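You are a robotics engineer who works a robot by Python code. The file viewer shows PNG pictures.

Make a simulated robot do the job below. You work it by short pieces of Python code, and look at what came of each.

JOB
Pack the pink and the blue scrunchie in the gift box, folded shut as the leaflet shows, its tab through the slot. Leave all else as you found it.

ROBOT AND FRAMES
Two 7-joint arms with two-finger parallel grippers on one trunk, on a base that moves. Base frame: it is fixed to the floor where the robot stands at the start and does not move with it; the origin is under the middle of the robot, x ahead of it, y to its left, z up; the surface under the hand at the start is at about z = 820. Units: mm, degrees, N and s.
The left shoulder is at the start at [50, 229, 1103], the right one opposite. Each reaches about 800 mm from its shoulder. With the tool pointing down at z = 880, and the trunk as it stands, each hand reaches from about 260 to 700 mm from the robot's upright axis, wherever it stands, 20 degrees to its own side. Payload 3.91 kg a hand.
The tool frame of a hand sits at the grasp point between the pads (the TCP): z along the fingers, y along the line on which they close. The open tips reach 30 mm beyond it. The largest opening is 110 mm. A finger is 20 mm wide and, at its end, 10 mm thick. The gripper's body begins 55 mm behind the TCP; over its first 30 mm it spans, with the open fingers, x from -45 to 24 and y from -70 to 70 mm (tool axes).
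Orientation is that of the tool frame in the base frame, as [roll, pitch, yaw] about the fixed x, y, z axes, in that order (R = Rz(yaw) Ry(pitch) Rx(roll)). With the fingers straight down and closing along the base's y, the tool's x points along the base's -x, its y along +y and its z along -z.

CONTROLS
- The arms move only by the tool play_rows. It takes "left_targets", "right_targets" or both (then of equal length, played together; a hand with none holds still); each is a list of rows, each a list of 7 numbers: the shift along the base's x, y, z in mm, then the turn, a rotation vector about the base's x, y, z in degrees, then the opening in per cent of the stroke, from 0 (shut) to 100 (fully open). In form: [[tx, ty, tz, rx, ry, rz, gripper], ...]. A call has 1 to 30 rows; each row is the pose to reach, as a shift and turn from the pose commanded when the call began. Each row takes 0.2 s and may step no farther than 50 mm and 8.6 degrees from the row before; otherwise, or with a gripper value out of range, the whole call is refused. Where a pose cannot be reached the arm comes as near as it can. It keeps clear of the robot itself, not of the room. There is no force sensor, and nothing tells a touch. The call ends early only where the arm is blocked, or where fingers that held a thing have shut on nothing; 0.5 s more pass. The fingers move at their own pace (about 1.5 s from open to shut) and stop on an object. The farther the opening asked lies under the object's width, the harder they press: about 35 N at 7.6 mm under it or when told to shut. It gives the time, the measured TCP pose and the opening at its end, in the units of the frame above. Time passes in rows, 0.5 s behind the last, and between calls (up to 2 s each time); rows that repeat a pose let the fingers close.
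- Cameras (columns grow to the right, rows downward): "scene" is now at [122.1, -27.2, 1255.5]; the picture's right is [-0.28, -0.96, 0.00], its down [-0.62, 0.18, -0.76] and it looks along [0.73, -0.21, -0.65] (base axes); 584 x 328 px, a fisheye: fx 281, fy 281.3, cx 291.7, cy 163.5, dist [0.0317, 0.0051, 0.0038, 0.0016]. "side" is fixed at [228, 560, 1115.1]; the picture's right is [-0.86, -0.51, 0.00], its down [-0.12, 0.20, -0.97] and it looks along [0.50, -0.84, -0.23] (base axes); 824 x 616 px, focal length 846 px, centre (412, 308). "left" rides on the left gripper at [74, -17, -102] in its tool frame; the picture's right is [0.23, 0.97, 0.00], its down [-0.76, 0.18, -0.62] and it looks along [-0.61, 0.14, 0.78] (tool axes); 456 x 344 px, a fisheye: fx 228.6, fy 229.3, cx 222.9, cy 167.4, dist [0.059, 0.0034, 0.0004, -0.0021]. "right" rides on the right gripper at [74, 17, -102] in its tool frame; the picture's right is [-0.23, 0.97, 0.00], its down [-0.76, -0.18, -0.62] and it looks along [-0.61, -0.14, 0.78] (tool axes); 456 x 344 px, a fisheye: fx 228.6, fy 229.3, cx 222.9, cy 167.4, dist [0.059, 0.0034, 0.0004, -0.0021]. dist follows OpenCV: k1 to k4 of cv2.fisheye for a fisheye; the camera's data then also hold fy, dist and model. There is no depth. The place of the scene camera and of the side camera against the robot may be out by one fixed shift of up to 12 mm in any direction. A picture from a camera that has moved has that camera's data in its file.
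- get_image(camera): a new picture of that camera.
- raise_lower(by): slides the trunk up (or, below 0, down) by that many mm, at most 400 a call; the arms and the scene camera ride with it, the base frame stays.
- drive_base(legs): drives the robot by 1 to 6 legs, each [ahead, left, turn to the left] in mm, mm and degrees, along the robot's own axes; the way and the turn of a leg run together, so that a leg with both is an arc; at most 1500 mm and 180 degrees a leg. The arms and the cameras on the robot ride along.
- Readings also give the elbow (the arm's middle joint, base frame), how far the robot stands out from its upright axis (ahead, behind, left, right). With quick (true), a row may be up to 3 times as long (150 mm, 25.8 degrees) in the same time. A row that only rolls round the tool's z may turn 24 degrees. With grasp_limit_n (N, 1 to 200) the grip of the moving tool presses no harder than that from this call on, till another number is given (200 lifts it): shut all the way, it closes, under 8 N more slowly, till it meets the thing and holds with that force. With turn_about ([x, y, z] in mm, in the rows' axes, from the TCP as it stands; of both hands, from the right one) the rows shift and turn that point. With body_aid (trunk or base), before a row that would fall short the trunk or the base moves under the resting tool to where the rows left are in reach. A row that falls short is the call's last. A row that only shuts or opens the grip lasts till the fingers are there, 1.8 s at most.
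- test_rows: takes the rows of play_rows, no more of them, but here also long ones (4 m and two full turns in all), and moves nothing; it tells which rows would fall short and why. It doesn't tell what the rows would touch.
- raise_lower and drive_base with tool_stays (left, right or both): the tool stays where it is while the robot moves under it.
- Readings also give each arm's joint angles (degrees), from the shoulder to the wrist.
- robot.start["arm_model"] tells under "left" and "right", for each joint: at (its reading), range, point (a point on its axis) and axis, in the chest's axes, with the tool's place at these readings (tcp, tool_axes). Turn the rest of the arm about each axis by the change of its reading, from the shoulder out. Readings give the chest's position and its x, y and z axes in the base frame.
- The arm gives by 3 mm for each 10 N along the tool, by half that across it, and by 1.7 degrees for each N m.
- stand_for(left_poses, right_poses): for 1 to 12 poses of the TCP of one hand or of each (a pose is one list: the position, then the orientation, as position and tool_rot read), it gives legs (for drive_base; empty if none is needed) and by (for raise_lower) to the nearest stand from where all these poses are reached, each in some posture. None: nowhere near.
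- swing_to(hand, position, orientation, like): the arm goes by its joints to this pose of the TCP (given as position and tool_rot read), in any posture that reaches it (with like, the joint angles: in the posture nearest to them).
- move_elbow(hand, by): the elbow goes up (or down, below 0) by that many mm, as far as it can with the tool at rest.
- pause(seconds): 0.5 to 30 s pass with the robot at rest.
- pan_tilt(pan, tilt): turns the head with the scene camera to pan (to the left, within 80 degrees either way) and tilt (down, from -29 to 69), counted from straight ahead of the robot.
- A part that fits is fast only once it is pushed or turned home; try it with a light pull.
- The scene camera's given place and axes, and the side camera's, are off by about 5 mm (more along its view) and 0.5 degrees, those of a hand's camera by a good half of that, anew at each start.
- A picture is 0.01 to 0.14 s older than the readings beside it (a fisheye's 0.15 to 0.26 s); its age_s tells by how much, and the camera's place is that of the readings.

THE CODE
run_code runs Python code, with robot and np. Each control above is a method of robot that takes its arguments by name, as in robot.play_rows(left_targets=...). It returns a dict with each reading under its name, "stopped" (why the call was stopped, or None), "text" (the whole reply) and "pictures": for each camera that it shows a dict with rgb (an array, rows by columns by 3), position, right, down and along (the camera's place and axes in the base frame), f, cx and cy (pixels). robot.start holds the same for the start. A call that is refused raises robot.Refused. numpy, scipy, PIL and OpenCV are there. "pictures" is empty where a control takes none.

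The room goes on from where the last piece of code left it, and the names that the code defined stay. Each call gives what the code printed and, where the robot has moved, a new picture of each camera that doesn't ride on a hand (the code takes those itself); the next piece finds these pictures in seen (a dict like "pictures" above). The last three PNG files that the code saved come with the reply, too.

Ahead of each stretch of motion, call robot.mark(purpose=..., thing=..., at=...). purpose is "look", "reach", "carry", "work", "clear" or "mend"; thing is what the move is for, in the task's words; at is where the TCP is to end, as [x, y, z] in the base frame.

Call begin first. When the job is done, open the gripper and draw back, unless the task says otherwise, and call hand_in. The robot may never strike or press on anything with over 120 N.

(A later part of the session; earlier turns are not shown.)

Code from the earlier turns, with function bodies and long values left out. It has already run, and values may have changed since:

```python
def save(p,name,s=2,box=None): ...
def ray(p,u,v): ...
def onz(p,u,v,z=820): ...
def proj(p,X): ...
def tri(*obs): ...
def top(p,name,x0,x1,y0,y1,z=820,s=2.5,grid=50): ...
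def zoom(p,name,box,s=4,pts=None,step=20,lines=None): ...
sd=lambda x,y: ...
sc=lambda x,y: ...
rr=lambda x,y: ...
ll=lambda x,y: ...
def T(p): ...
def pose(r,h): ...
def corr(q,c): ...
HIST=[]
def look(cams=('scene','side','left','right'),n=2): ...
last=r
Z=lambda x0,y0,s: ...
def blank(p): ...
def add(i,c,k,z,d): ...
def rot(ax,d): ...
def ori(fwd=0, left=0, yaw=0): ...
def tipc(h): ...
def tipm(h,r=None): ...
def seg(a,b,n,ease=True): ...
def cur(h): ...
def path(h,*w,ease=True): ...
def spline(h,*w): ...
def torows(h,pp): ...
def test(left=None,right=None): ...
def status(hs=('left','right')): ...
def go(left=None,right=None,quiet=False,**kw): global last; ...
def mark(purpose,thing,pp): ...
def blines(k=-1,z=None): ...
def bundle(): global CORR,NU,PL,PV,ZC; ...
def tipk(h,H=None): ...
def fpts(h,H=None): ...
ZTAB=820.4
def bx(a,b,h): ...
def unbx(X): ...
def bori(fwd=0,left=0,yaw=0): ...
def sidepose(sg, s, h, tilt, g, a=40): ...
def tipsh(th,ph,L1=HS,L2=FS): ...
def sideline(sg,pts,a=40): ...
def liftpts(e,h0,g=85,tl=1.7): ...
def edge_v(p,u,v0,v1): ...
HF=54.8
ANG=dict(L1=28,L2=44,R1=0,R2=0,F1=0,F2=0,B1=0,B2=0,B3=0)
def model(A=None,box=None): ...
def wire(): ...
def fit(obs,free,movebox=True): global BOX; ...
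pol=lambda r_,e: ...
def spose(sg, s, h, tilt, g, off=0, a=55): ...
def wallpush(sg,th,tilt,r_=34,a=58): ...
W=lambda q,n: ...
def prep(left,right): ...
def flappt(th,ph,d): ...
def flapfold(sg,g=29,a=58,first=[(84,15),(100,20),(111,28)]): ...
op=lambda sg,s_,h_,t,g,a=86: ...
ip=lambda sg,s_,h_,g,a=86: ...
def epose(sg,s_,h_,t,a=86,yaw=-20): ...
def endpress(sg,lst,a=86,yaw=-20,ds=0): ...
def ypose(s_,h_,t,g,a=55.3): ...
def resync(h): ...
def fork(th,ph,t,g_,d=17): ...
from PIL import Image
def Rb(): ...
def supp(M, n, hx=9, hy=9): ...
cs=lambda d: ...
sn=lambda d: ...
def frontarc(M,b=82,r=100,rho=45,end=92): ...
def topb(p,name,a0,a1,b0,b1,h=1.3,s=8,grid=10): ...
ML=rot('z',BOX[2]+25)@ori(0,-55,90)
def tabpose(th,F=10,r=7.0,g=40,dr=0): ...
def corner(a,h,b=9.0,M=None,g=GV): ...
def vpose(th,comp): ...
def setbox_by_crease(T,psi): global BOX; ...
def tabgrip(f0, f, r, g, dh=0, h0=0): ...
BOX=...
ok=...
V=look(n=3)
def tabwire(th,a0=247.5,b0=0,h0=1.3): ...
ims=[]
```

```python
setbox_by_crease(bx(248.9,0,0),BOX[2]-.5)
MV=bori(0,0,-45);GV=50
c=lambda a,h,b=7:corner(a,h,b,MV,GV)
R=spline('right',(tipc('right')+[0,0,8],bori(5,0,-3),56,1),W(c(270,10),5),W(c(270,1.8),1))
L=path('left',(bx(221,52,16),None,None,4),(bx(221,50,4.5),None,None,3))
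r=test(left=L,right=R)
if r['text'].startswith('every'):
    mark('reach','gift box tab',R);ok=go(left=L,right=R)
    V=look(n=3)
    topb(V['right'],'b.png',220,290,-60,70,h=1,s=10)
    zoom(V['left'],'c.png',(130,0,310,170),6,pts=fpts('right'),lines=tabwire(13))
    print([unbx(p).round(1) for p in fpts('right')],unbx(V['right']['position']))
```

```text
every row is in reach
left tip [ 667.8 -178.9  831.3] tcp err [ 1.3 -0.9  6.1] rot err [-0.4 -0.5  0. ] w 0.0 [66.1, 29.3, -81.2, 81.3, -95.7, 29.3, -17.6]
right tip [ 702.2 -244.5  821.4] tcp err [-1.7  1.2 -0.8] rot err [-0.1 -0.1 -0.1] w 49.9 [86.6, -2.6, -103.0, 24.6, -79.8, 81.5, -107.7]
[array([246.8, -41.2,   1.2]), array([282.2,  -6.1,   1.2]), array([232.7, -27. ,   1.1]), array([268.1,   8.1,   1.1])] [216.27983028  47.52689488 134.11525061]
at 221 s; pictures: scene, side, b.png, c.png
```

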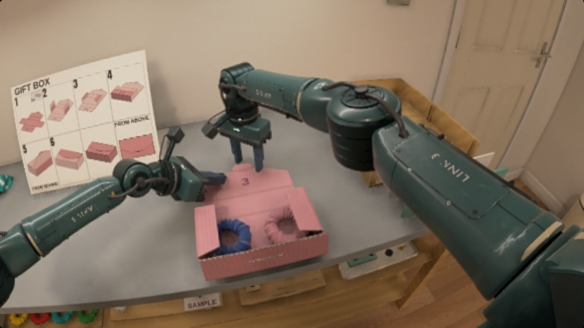

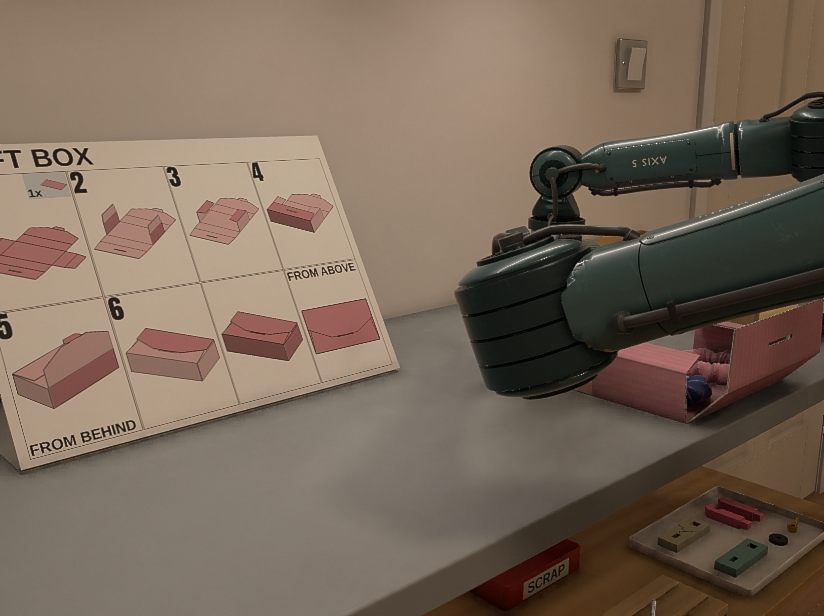

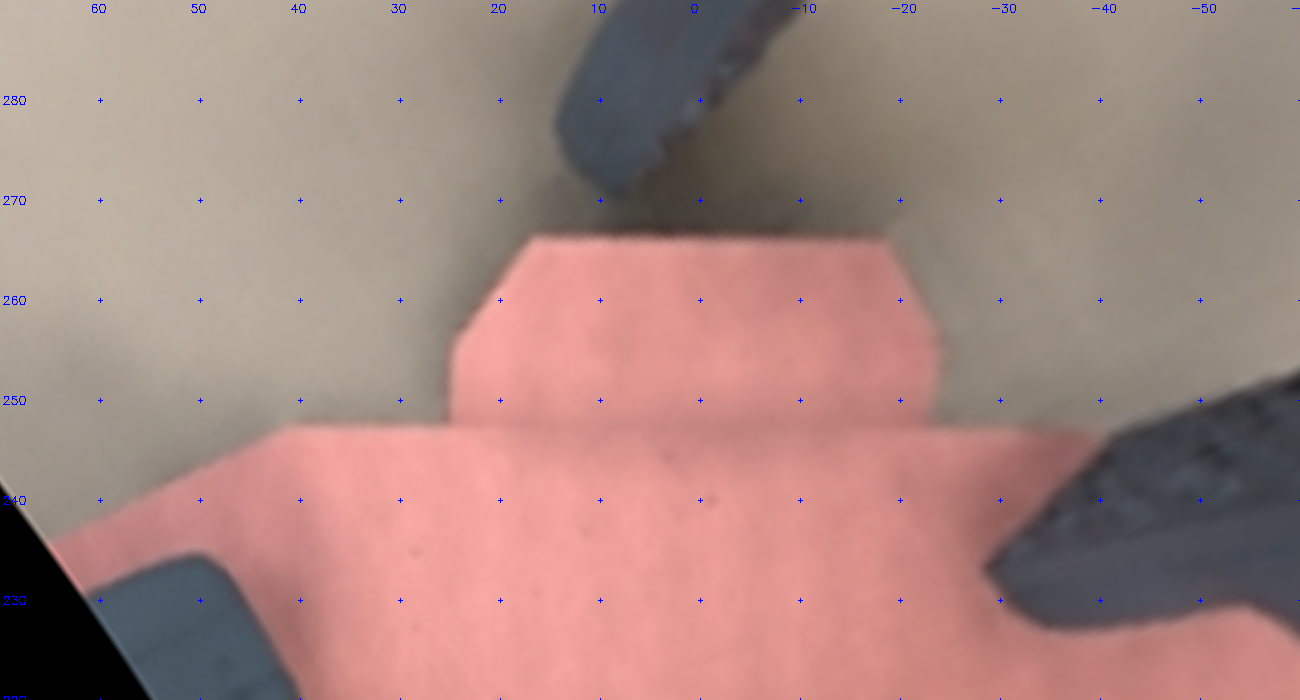

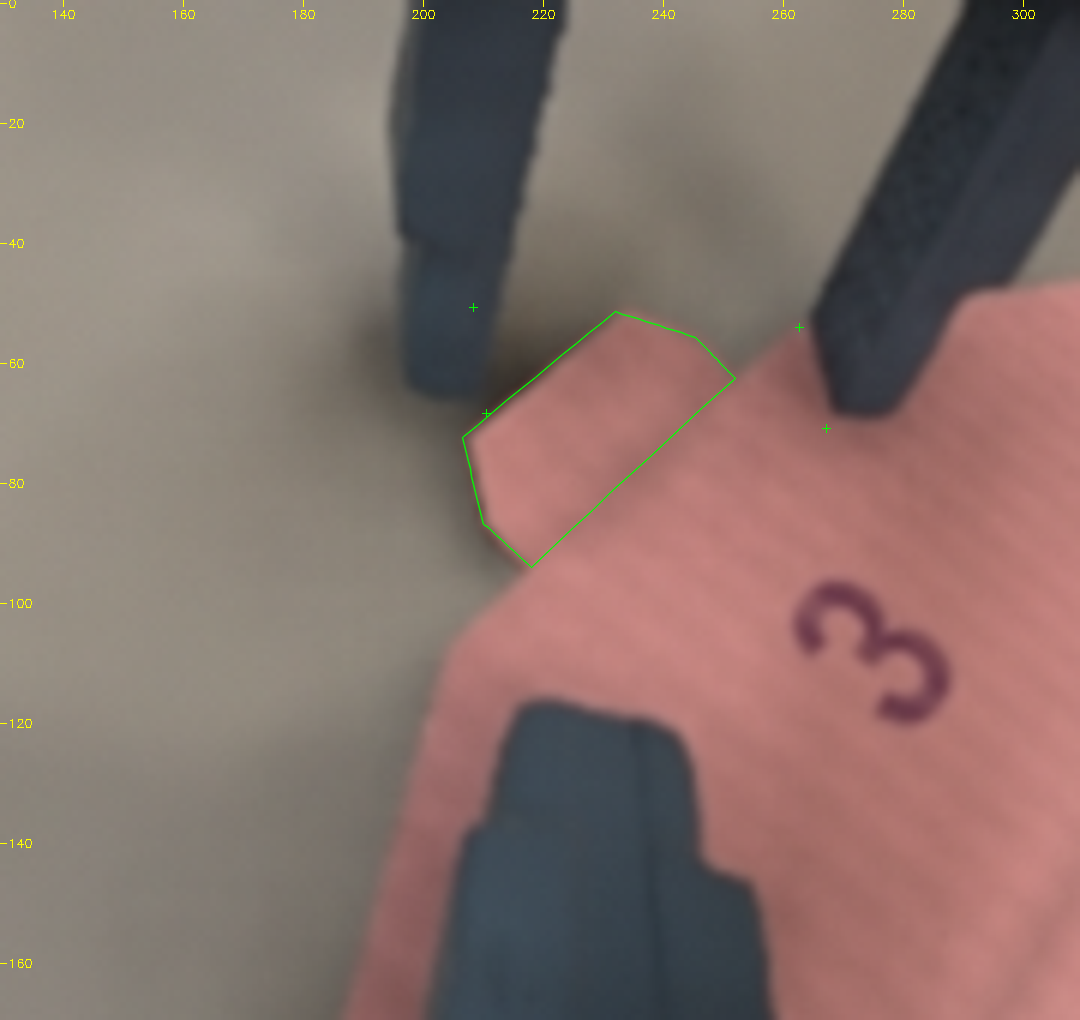

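```python
def vp(th,comp,s=3.3): return c(246.9+(18-comp)*cs(th),.7+(18-comp)*sn(th)-s)
R=[vp(14,0),vp(16,1.5),vp(26,2.1),vp(40,2.5),vp(56,2.7),vp(73,2.7),vp(92,2.5)]
mark('work','gift box tab',R)
ok=go(right=R)
V=look(n=3)
topb(V['right'],'b.png',220,290,-60,70,h=1,s=10)
zoom(V['left'],'c.png',(130,0,310,170),6,pts=fpts('right'),lines=tabwire(90))
```

```text
right tip [ 679.6 -245.2  834.5] tcp err [-0.7  0.4  1.2] rot err [-0.1 -0.2 -0.1] w 49.9 [89.8, 6.2, -103.5, 44.0, -80.6, 80.3, -97.4]
at 223 s; pictures: scene, side, b.png, c.png
```

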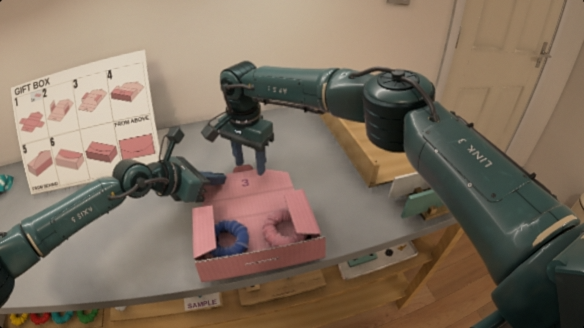

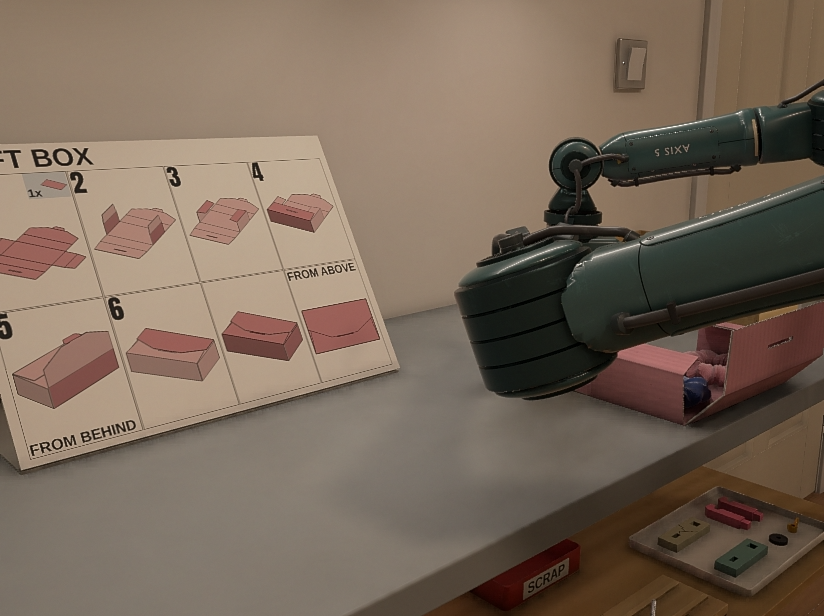

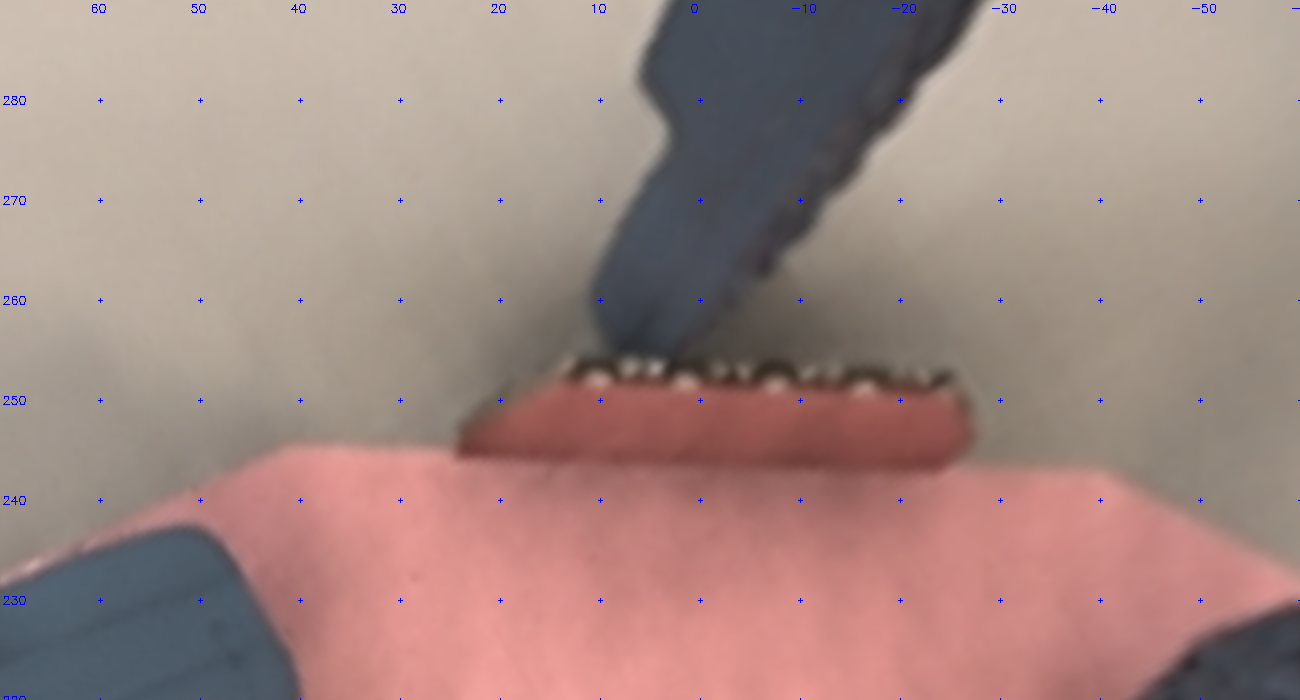

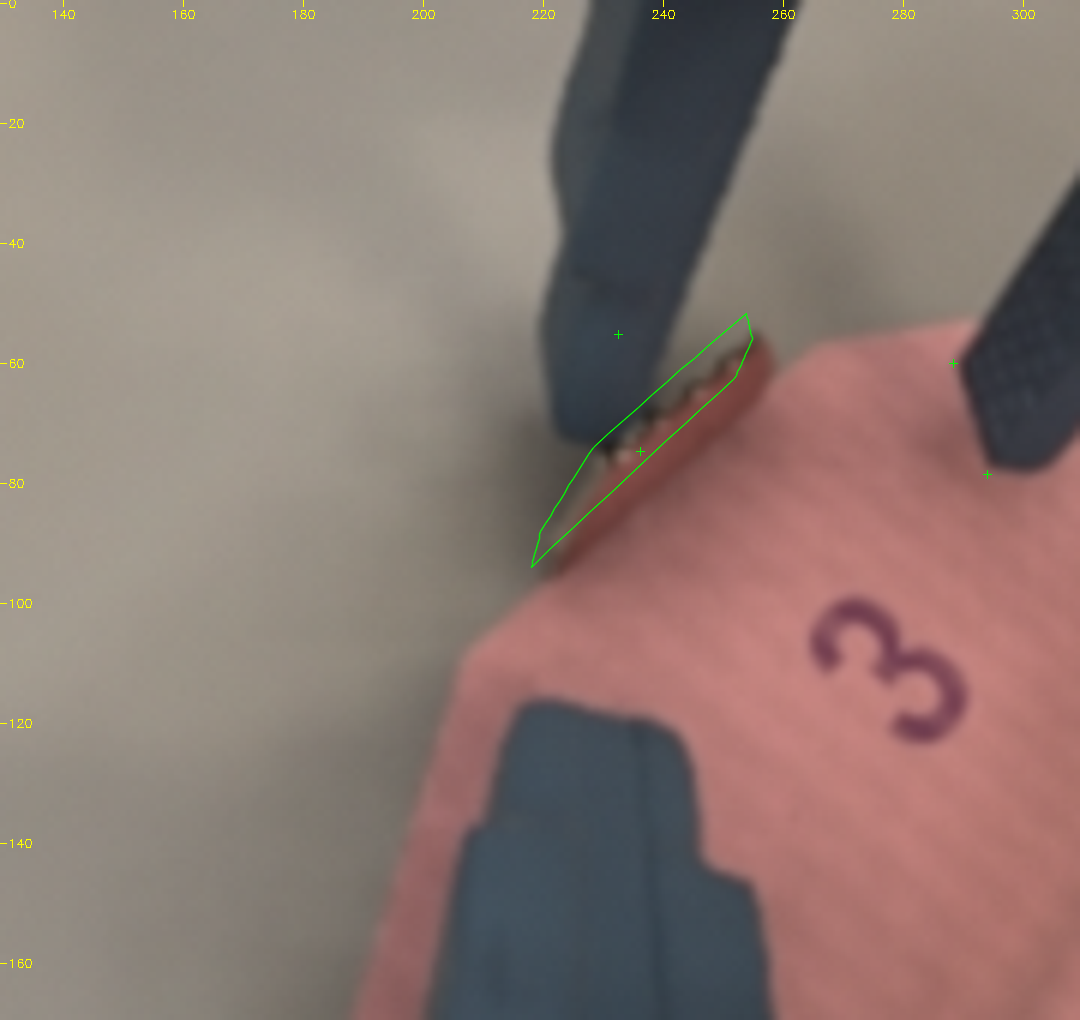

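```python
R=[c(244.3+12.2*cs(t),1.0+12.2*sn(t)) for t in (103,124,145,164)]+[c(232.2,-0.5)]
mark('work','gift box tab',R)
ok=go(right=R)
V=look(n=3)
topb(V['right'],'b.png',200,270,-60,70,h=1,s=10)
zoom(V['left'],'c.png',(150,10,330,170),6,pts=fpts('right'))
zoom(V['scene'],'a.png',(160,130,350,300),6)
print([unbx(p).round(1) for p in fpts('right')])
```

```text
right tip [ 664.8 -243.3  823.6] tcp err [-1.3  2.2  3.7] rot err [ 0.1 -0.2 -0.1] w 49.9 [89.6, 9.2, -104.0, 51.0, -81.5, 78.6, -93.5]
[array([209.5, -41.3,   2.1]), array([244.9,  -6. ,   2.5]), array([195.4, -27.1,   2. ]), array([230.8,   8.1,   2.4])]
at 224 s; pictures: scene, side, b.png, c.png, a.png
```

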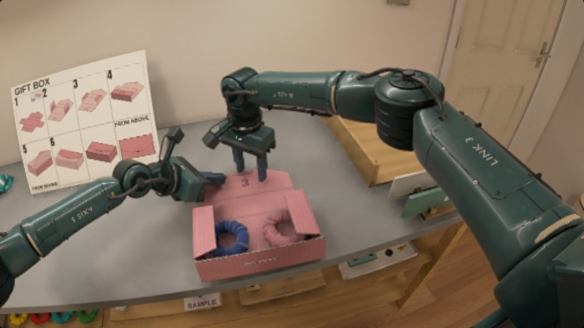

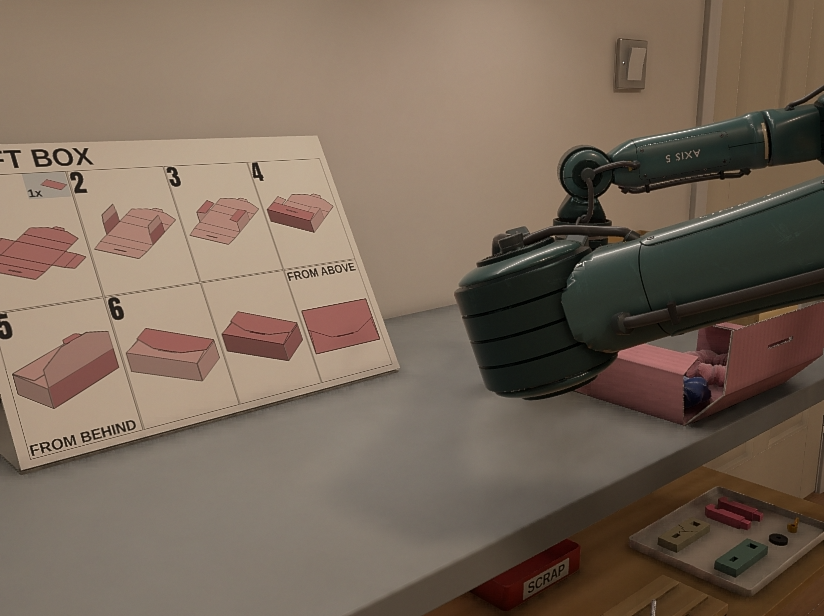

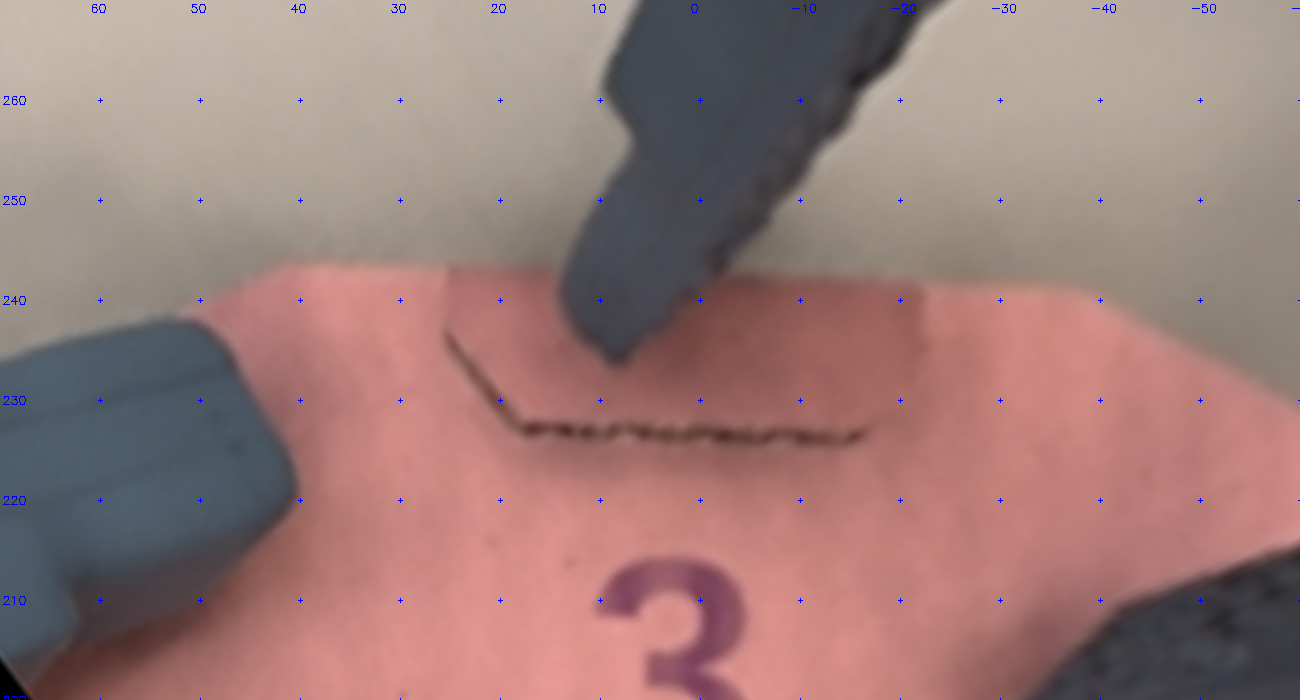

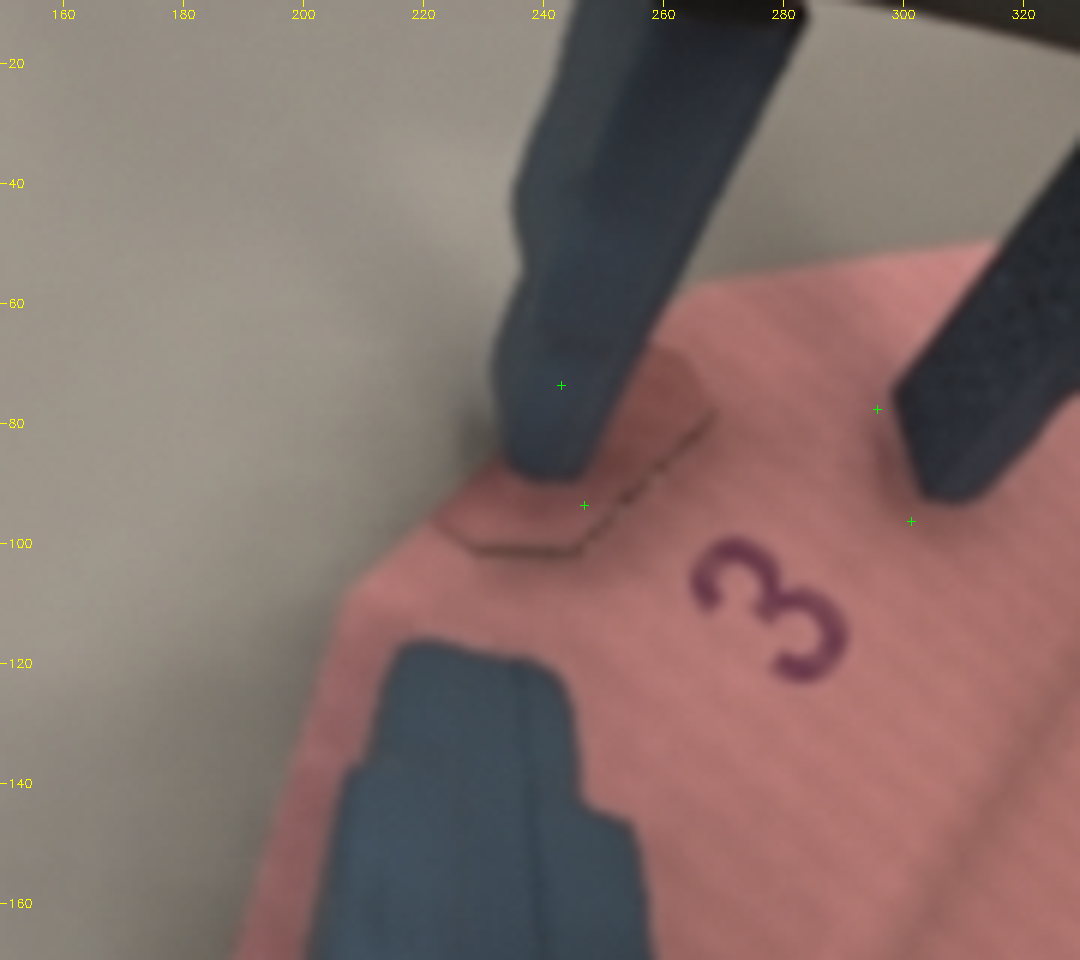

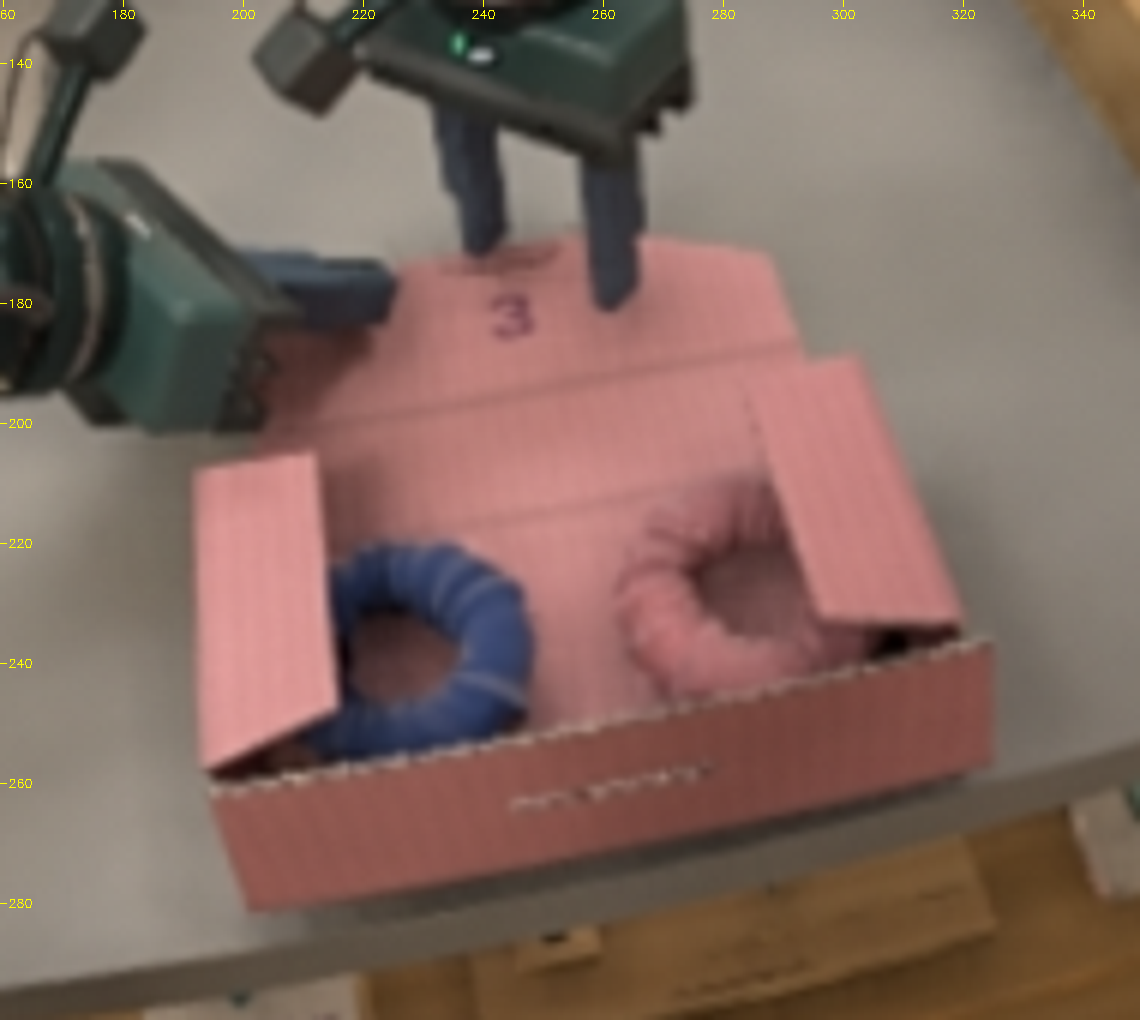

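```python
fit([(V['scene'],Z(160,130,6),{'Lw_b':(194,468),'Lf_b':(316,453),'Lf_f':(338,708),'Lw_f':(204,770),'F_l':(208,787),'F_r':(993,637),'Fw_l':(246,912),'Fw_r':(995,767),'Rw_f':(962,624),'Rf_f':(822,613),'Rw_b':(856,355),'Lid_r':(768,250)})],['L1','L2','R1','R2','F1','F2'],True)
from scipy.spatial import cKDTree
def boxpts(x0,x1,y0,y1,z0,z1,s=5):
    g=np.stack(np.meshgrid(*[np.linspace(a,b,max(2,int(np.ceil((b-a)/s))+1)) for a,b in((x0,x1),(y0,y1),(z0,z1))],indexing='ij'),-1);m=np.ones(g.shape[:3],bool);m[1:-1,1:-1,1:-1]=False;return g[m]
def cyl(r,z0,z1): return np.array([(r*cs(t),r*sn(t),z) for t in range(0,360,10) for z in np.arange(z0,z1+1,6)])
def sph(c,r):
    d=np.random.default_rng(0).normal(size=(300,3));return np.array(c)+r*d/np.linalg.norm(d,axis=1)[:,None]
BODY={h:np.vstack([boxpts(-24,24,-58,58,-130,-85),boxpts(-45,-24,-16,16,-118,-85),cyl(34,-180,-130),sph((0,0,-220),48),sph((82,s*19,-142),22)]) for h,s in(('left',-1),('right',1))}
def hpts(h,p,fingers=True):
    q,M,g=p;P=[BODY[h]]
    for s in(1,-1):
        P.append(boxpts(-11,11,g/2,g/2+15,-85,-73,4)*[1,s,1])
        if fingers: P+=[boxpts(-9.5,9.5,g/2,g/2+9.5,-28,0,3)*[1,s,1],boxpts(-10,10,g/2,g/2+13,-75,-28,4)*[1,s,1]]
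    return np.vstack(P)@M.T+q
def cardpts(A=None):
    m=model({**ANG,**(A or {})});o=[]
    for q in [('B_fl','B_bl','Lw_f','Lw_b'),('Lw_f','Lw_b','Lf_f','Lf_b'),('B_fr','B_br','Rw_f','Rw_b'),('Rw_f','Rw_b','Rf_f','Rf_b'),('B_fl','B_fr','Fw_l','Fw_r'),('Fw_l','Fw_r','F_l','F_r'),('B_bl','B_br','Bw_l','Bw_r'),('Bw_l','Bw_r','Lid_l','Lid_r'),('Lid_l','Lid_r','Le_l','Le_r'),('T0_l','T0_r','T1_l','T1_r')]:
        a,b,c_,d=[m[k] for k in q];o+=[np.linspace(a+(c_-a)*t,b+(d-b)*t,68) for t in np.linspace(0,1,21)]
    return np.vstack(o)
def clear(left=None,right=None,A=None,fingers=True):
    n=max(len(left or []),len(right or []))
    for i in range(n):
        P={h:hpts(h,(p[min(i,len(p)-1)] if p else cur(h)),fingers) for h,p in(('left',left),('right',right))}
        C=cKDTree(cardpts(A[min(i,len(A)-1)] if isinstance(A,list) else A))
        print(i,'hands',round(cKDTree(P['left']).query(P['right'])[0].min()),*[f"{h}: card {C.query(P[h])[0].min():.0f} table {P[h][:,2].min()-ZTAB:.0f}" for h,p in(('left',left),('right',right)) if p])
MH=bori(30,0,0)
def fpose(F1,F2,rho=16,dh=0,da=0,g=110):
    ph=F1+F2;k=np.array([-HF*cs(F1),HF*sn(F1)+.7]);d=np.array([-cs(ph),sn(ph)]);n=np.array([-sn(ph),-cs(ph)])
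    s=1 if ph>=150 else -1;C=k+(rho if s>0 else rho+19)*d+.7*n
    return (bx(C[0]+da,0,C[1]+dh)-s*9.5*MH[:,0],MH,g)
p0=fpose(ANG['F1'],ANG['F2'],da=-6);print(unbx(p0[0]))
L=spline('left',(bx(212,85,45),None,None,2),(bx(170,135,90),rot('z',15)@ori(0,-50,85),30,3),(bx(30,160,125),bori(15,-25,55),90,6),(bx(-55,70,122),bori(27,-7,18),110,6),(bx(-58,10,98),MH,110,3),W(p0,2))
clear(left=L);test(left=L+[fpose(90,90)])
```

```text
[ 440.6 -219.    -1.8] {'L1': 82.2, 'L2': 88.1, 'R1': 87.3, 'R2': 80.1, 'F1': 45.2, 'F2': 46.9, 'B1': 0.0, 'B2': 0.0, 'B3': 0.0}
{'0Lw_b': (0.5, 0.2), '0Lf_b': (0.1, -0.0), '0Lf_f': (-0.2, 0.2), '0Lw_f': (-0.2, -0.2), '0F_l': (-0.2, 0.2), '0F_r': (-0.2, -0.0), '0Fw_l': (0.2, 0.3), '0Fw_r': (0.1, -0.4), '0Rw_f': (0.1, -0.1), '0Rf_f': (-0.2, -0.1), '0Rw_b': (-0.0, -0.3), '0Lid_r': (0.3, 0.8)}
[-52.25819611   0.          69.83662074]
0 hands 44 left: card 12 table 13
1 hands 52 left: card 29 table 37
2 hands 60 left: card 54 table 55
3 hands 61 left: card 62 table 70
4 hands 68 left: card 53 table 81
5 hands 72 left: card 52 table 87
6 hands 74 left: card 61 table 92
7 hands 80 left: card 68 table 96
8 hands 89 left: card 75 table 99
9 hands 102 left: card 80 table 100
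10 hands 115 left: card 81 table 99
11 hands 124 left: card 79 table 99
12 hands 133 left: card 72 table 99
13 hands 145 left: card 56 table 99
14 hands 160 left: card 44 table 99
15 hands 176 left: card 37 table 100
16 hands 190 left: card 34 table 102
17 hands 203 left: card 27 table 102
18 hands 213 left: card 20 table 98
19 hands 211 left: card 14 table 93
20 hands 211 left: card 10 table 77
21 hands 212 left: card 7 table 65
every row is in reach
at 224 s; pictures: scene, side
```

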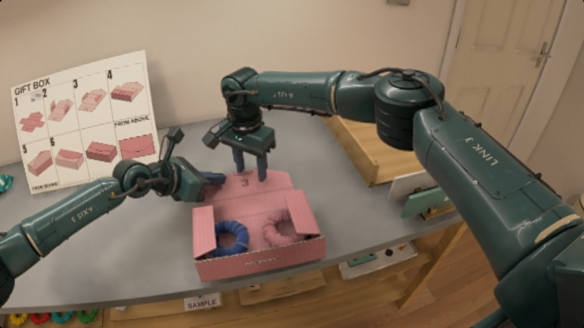

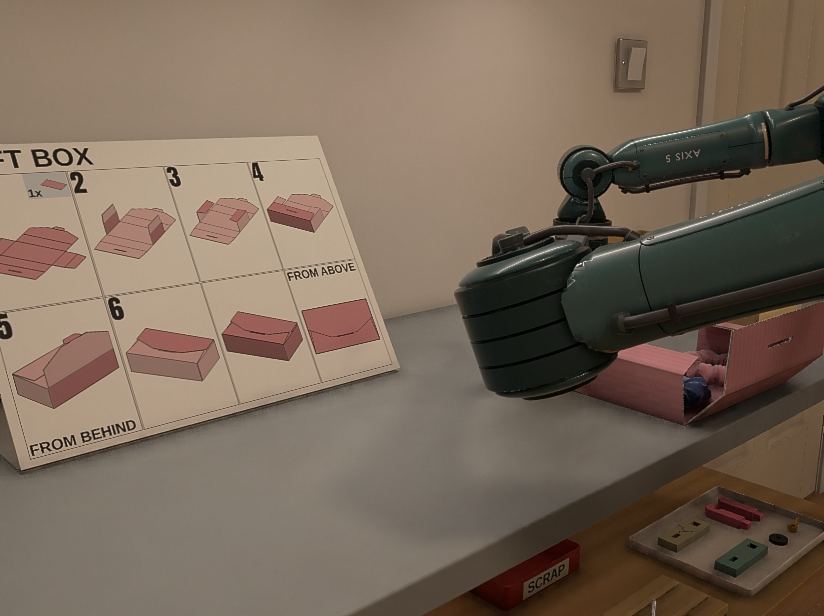

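```python
L=spline('left',(bx(212,85,45),None,None,2),(bx(165,125,88),rot('z',15)@ori(0,-50,85),30,2),(bx(40,135,112),bori(15,-25,55),90,6),(bx(-55,65,118),bori(27,-7,18),110,6),(bx(-60,10,98),MH,110,3),W(p0,2))
mark('reach','gift box front flap',L)
ok=go(left=L)
if ok:
    L=[fpose(*t) for t in [(50,49),(59,54),(69,60),(79,67),(87,73),(90,82),(90,90)]]
    mark('work','gift box front flap',L)
    ok=go(left=L)
V=look(n=3);ANG.update(F1=90,F2=90,B3=172);status()
zoom(V['side'],'a.png',(500,220,824,460),4,lines=wire(),pts=fpts('left'))
zoom(V['left'],'c.png',(0,0,456,344),2.5,lines=wire())
zoom(V['scene'],'b.png',(160,130,350,300),6,lines=wire())
print(unbx(tipc('left')),unbx(tipk('left')[0]),unbx(tipm('left')))
```

```text
left tip [ 387.8 -219.   890.5] tcp err [-0.8 -1.8  0.2] rot err [ 0.2 -0.4  0. ] w 109.7 [99.3, -1.2, -100.3, 124.6, -113.4, 93.4, -55.2]
left tip [ 462.7 -222.2  882.1] tcp err [-2.2 -2.4  0.7] rot err [ 0.1 -0.2 -0.1] w 109.7 [98.6, 3.9, -102.7, 113.9, -115.7, 85.5, -68.8]
left tip [ 462.7 -222.2  882.1] tcp err [-2.2 -2.4  0.7] rot err [ 0.1 -0.2 -0.1] w 109.7 [98.6, 3.9, -102.7, 113.9, -115.7, 85.5, -68.8]
right tip [ 665.4 -243.6  823.4] tcp err [-0.9  1.8  3.5] rot err [ 0.4 -0.6 -0.2] w 50.1 [90.4, 9.2, -105.8, 51.3, -79.9, 77.4, -93.4]
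[24.22724134  0.         60.95      ] [22.35314715 -1.19410586 64.01024761] [22.15964043 -2.49983508 61.67179543]
at 232 s; pictures: scene, side, a.png, c.png, b.png
```

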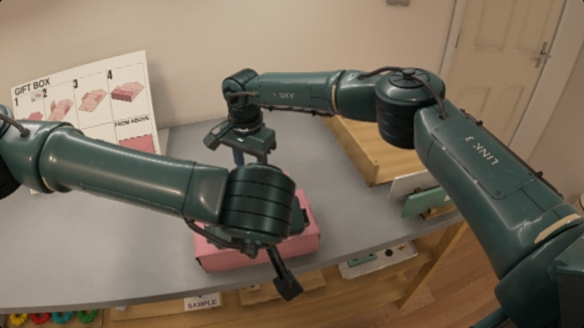

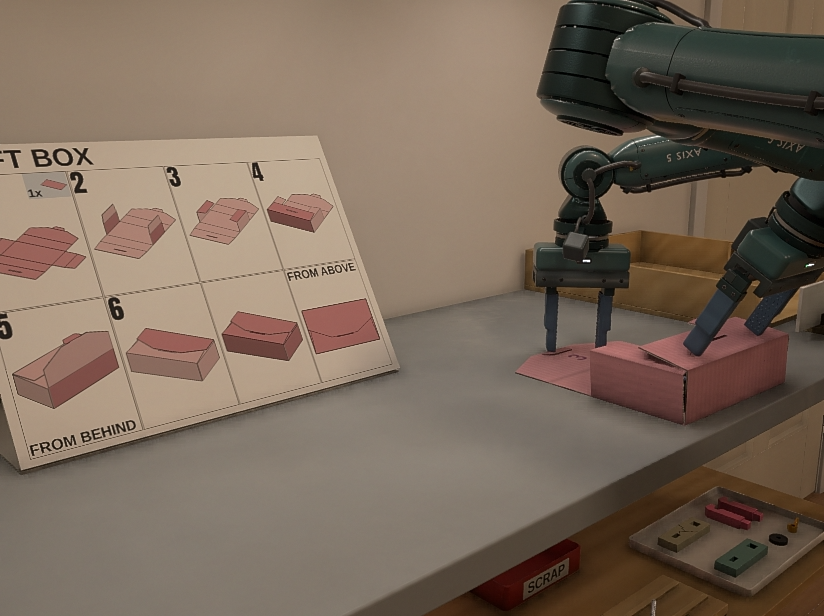

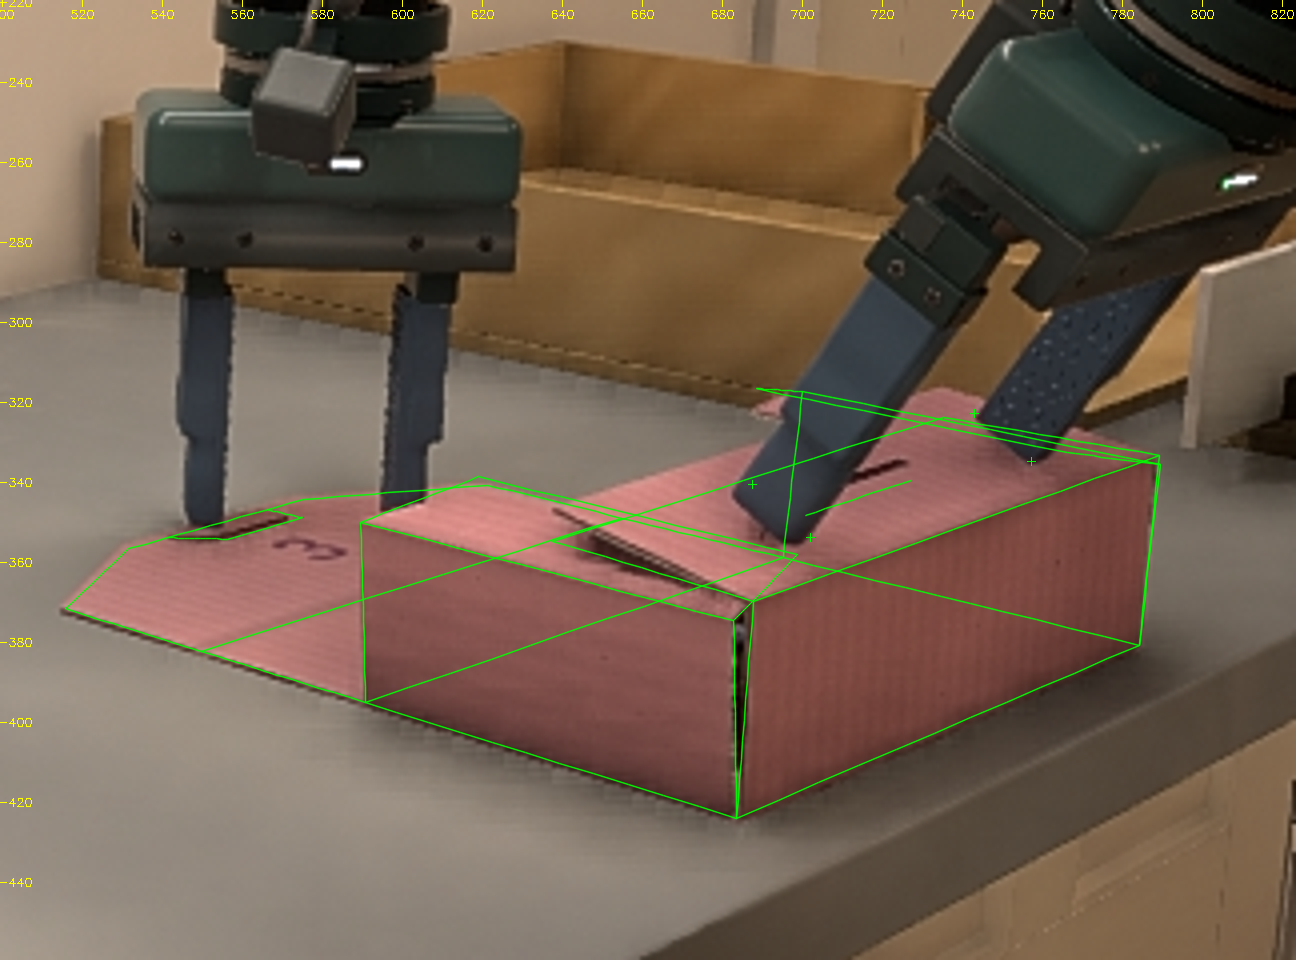

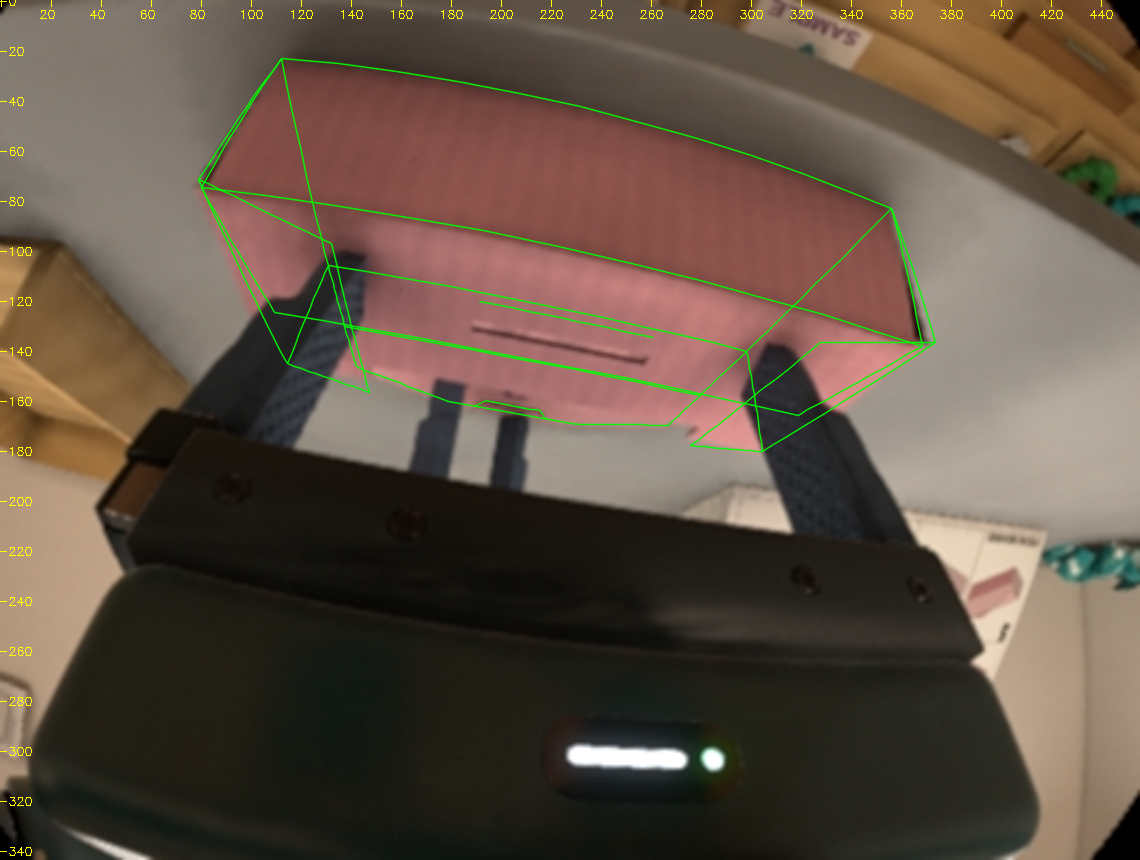

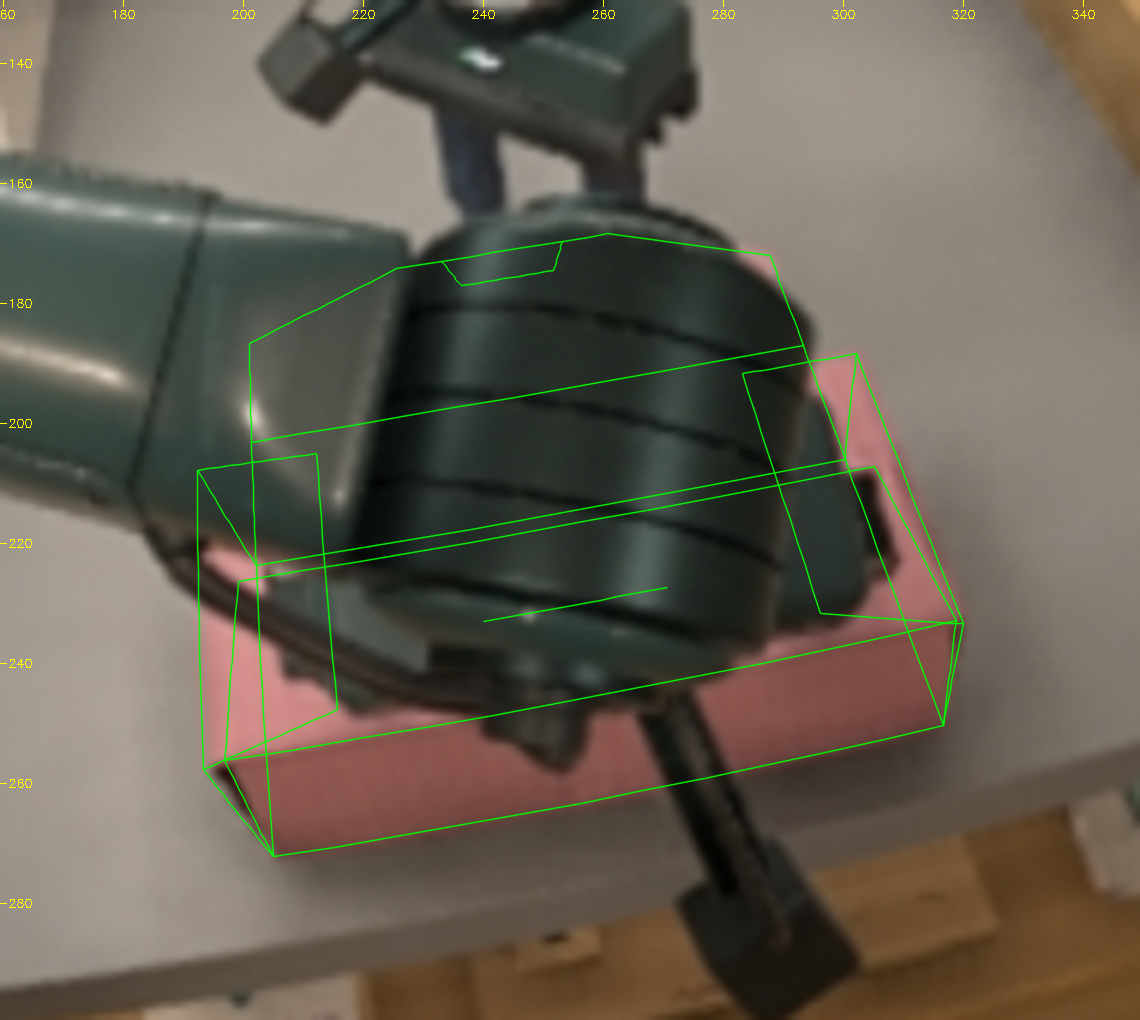

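```python
MR=bori(0,52,-90)
R=spline('right',(tipc('right')+[8,-2,14],None,None,1),(bx(238,-25,32),bori(0,12,-55),36,2),(bx(247,-24,36),MR,22,7))
L=path('left',(tipc('left')+[0.5,1,-3],None,None,2))
clear(right=R,A={'B3':85});r=test(left=L,right=R)
if r['text'].startswith('every'):
    mark('reach','gift box tab',R);ok=go(left=L,right=R)
    V=look(n=3);ANG.update(B3=87)
    zoom(V['side'],'a.png',(500,250,824,440),4.5,lines=wire(),pts=fpts('left'))
    zoom(V['left'],'c.png',(0,0,456,344),2.5,lines=wire())
    zoom(V['right'],'b.png',(0,0,456,344),2.5,lines=wire())
```

```text
0 hands 148 right: card 0 table 14
1 hands 151 right: card 8 table 22
2 hands 152 right: card 15 table 27
3 hands 155 right: card 17 table 27
4 hands 157 right: card 18 table 27
5 hands 160 right: card 18 table 28
6 hands 161 right: card 19 table 28
7 hands 163 right: card 19 table 28
8 hands 162 right: card 19 table 28
9 hands 160 right: card 18 table 29
every row is in reach
left tip [ 465.7 -220.2  881.9] tcp err [ 0.1 -1.5  3.4] rot err [ 0.2 -0.5  0. ] w 109.7 [98.5, 4.0, -103.0, 113.9, -116.5, 85.3, -68.7]
right tip [ 685.9 -249.9  855.8] tcp err [-0.9  1.  -0.5] rot err [-0.3 -0.2 -0.1] w 23.3 [75.1, 27.1, -81.4, 49.8, -50.1, 66.1, -80.1]
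at 235 s; pictures: scene, side, a.png, c.png, b.png
```

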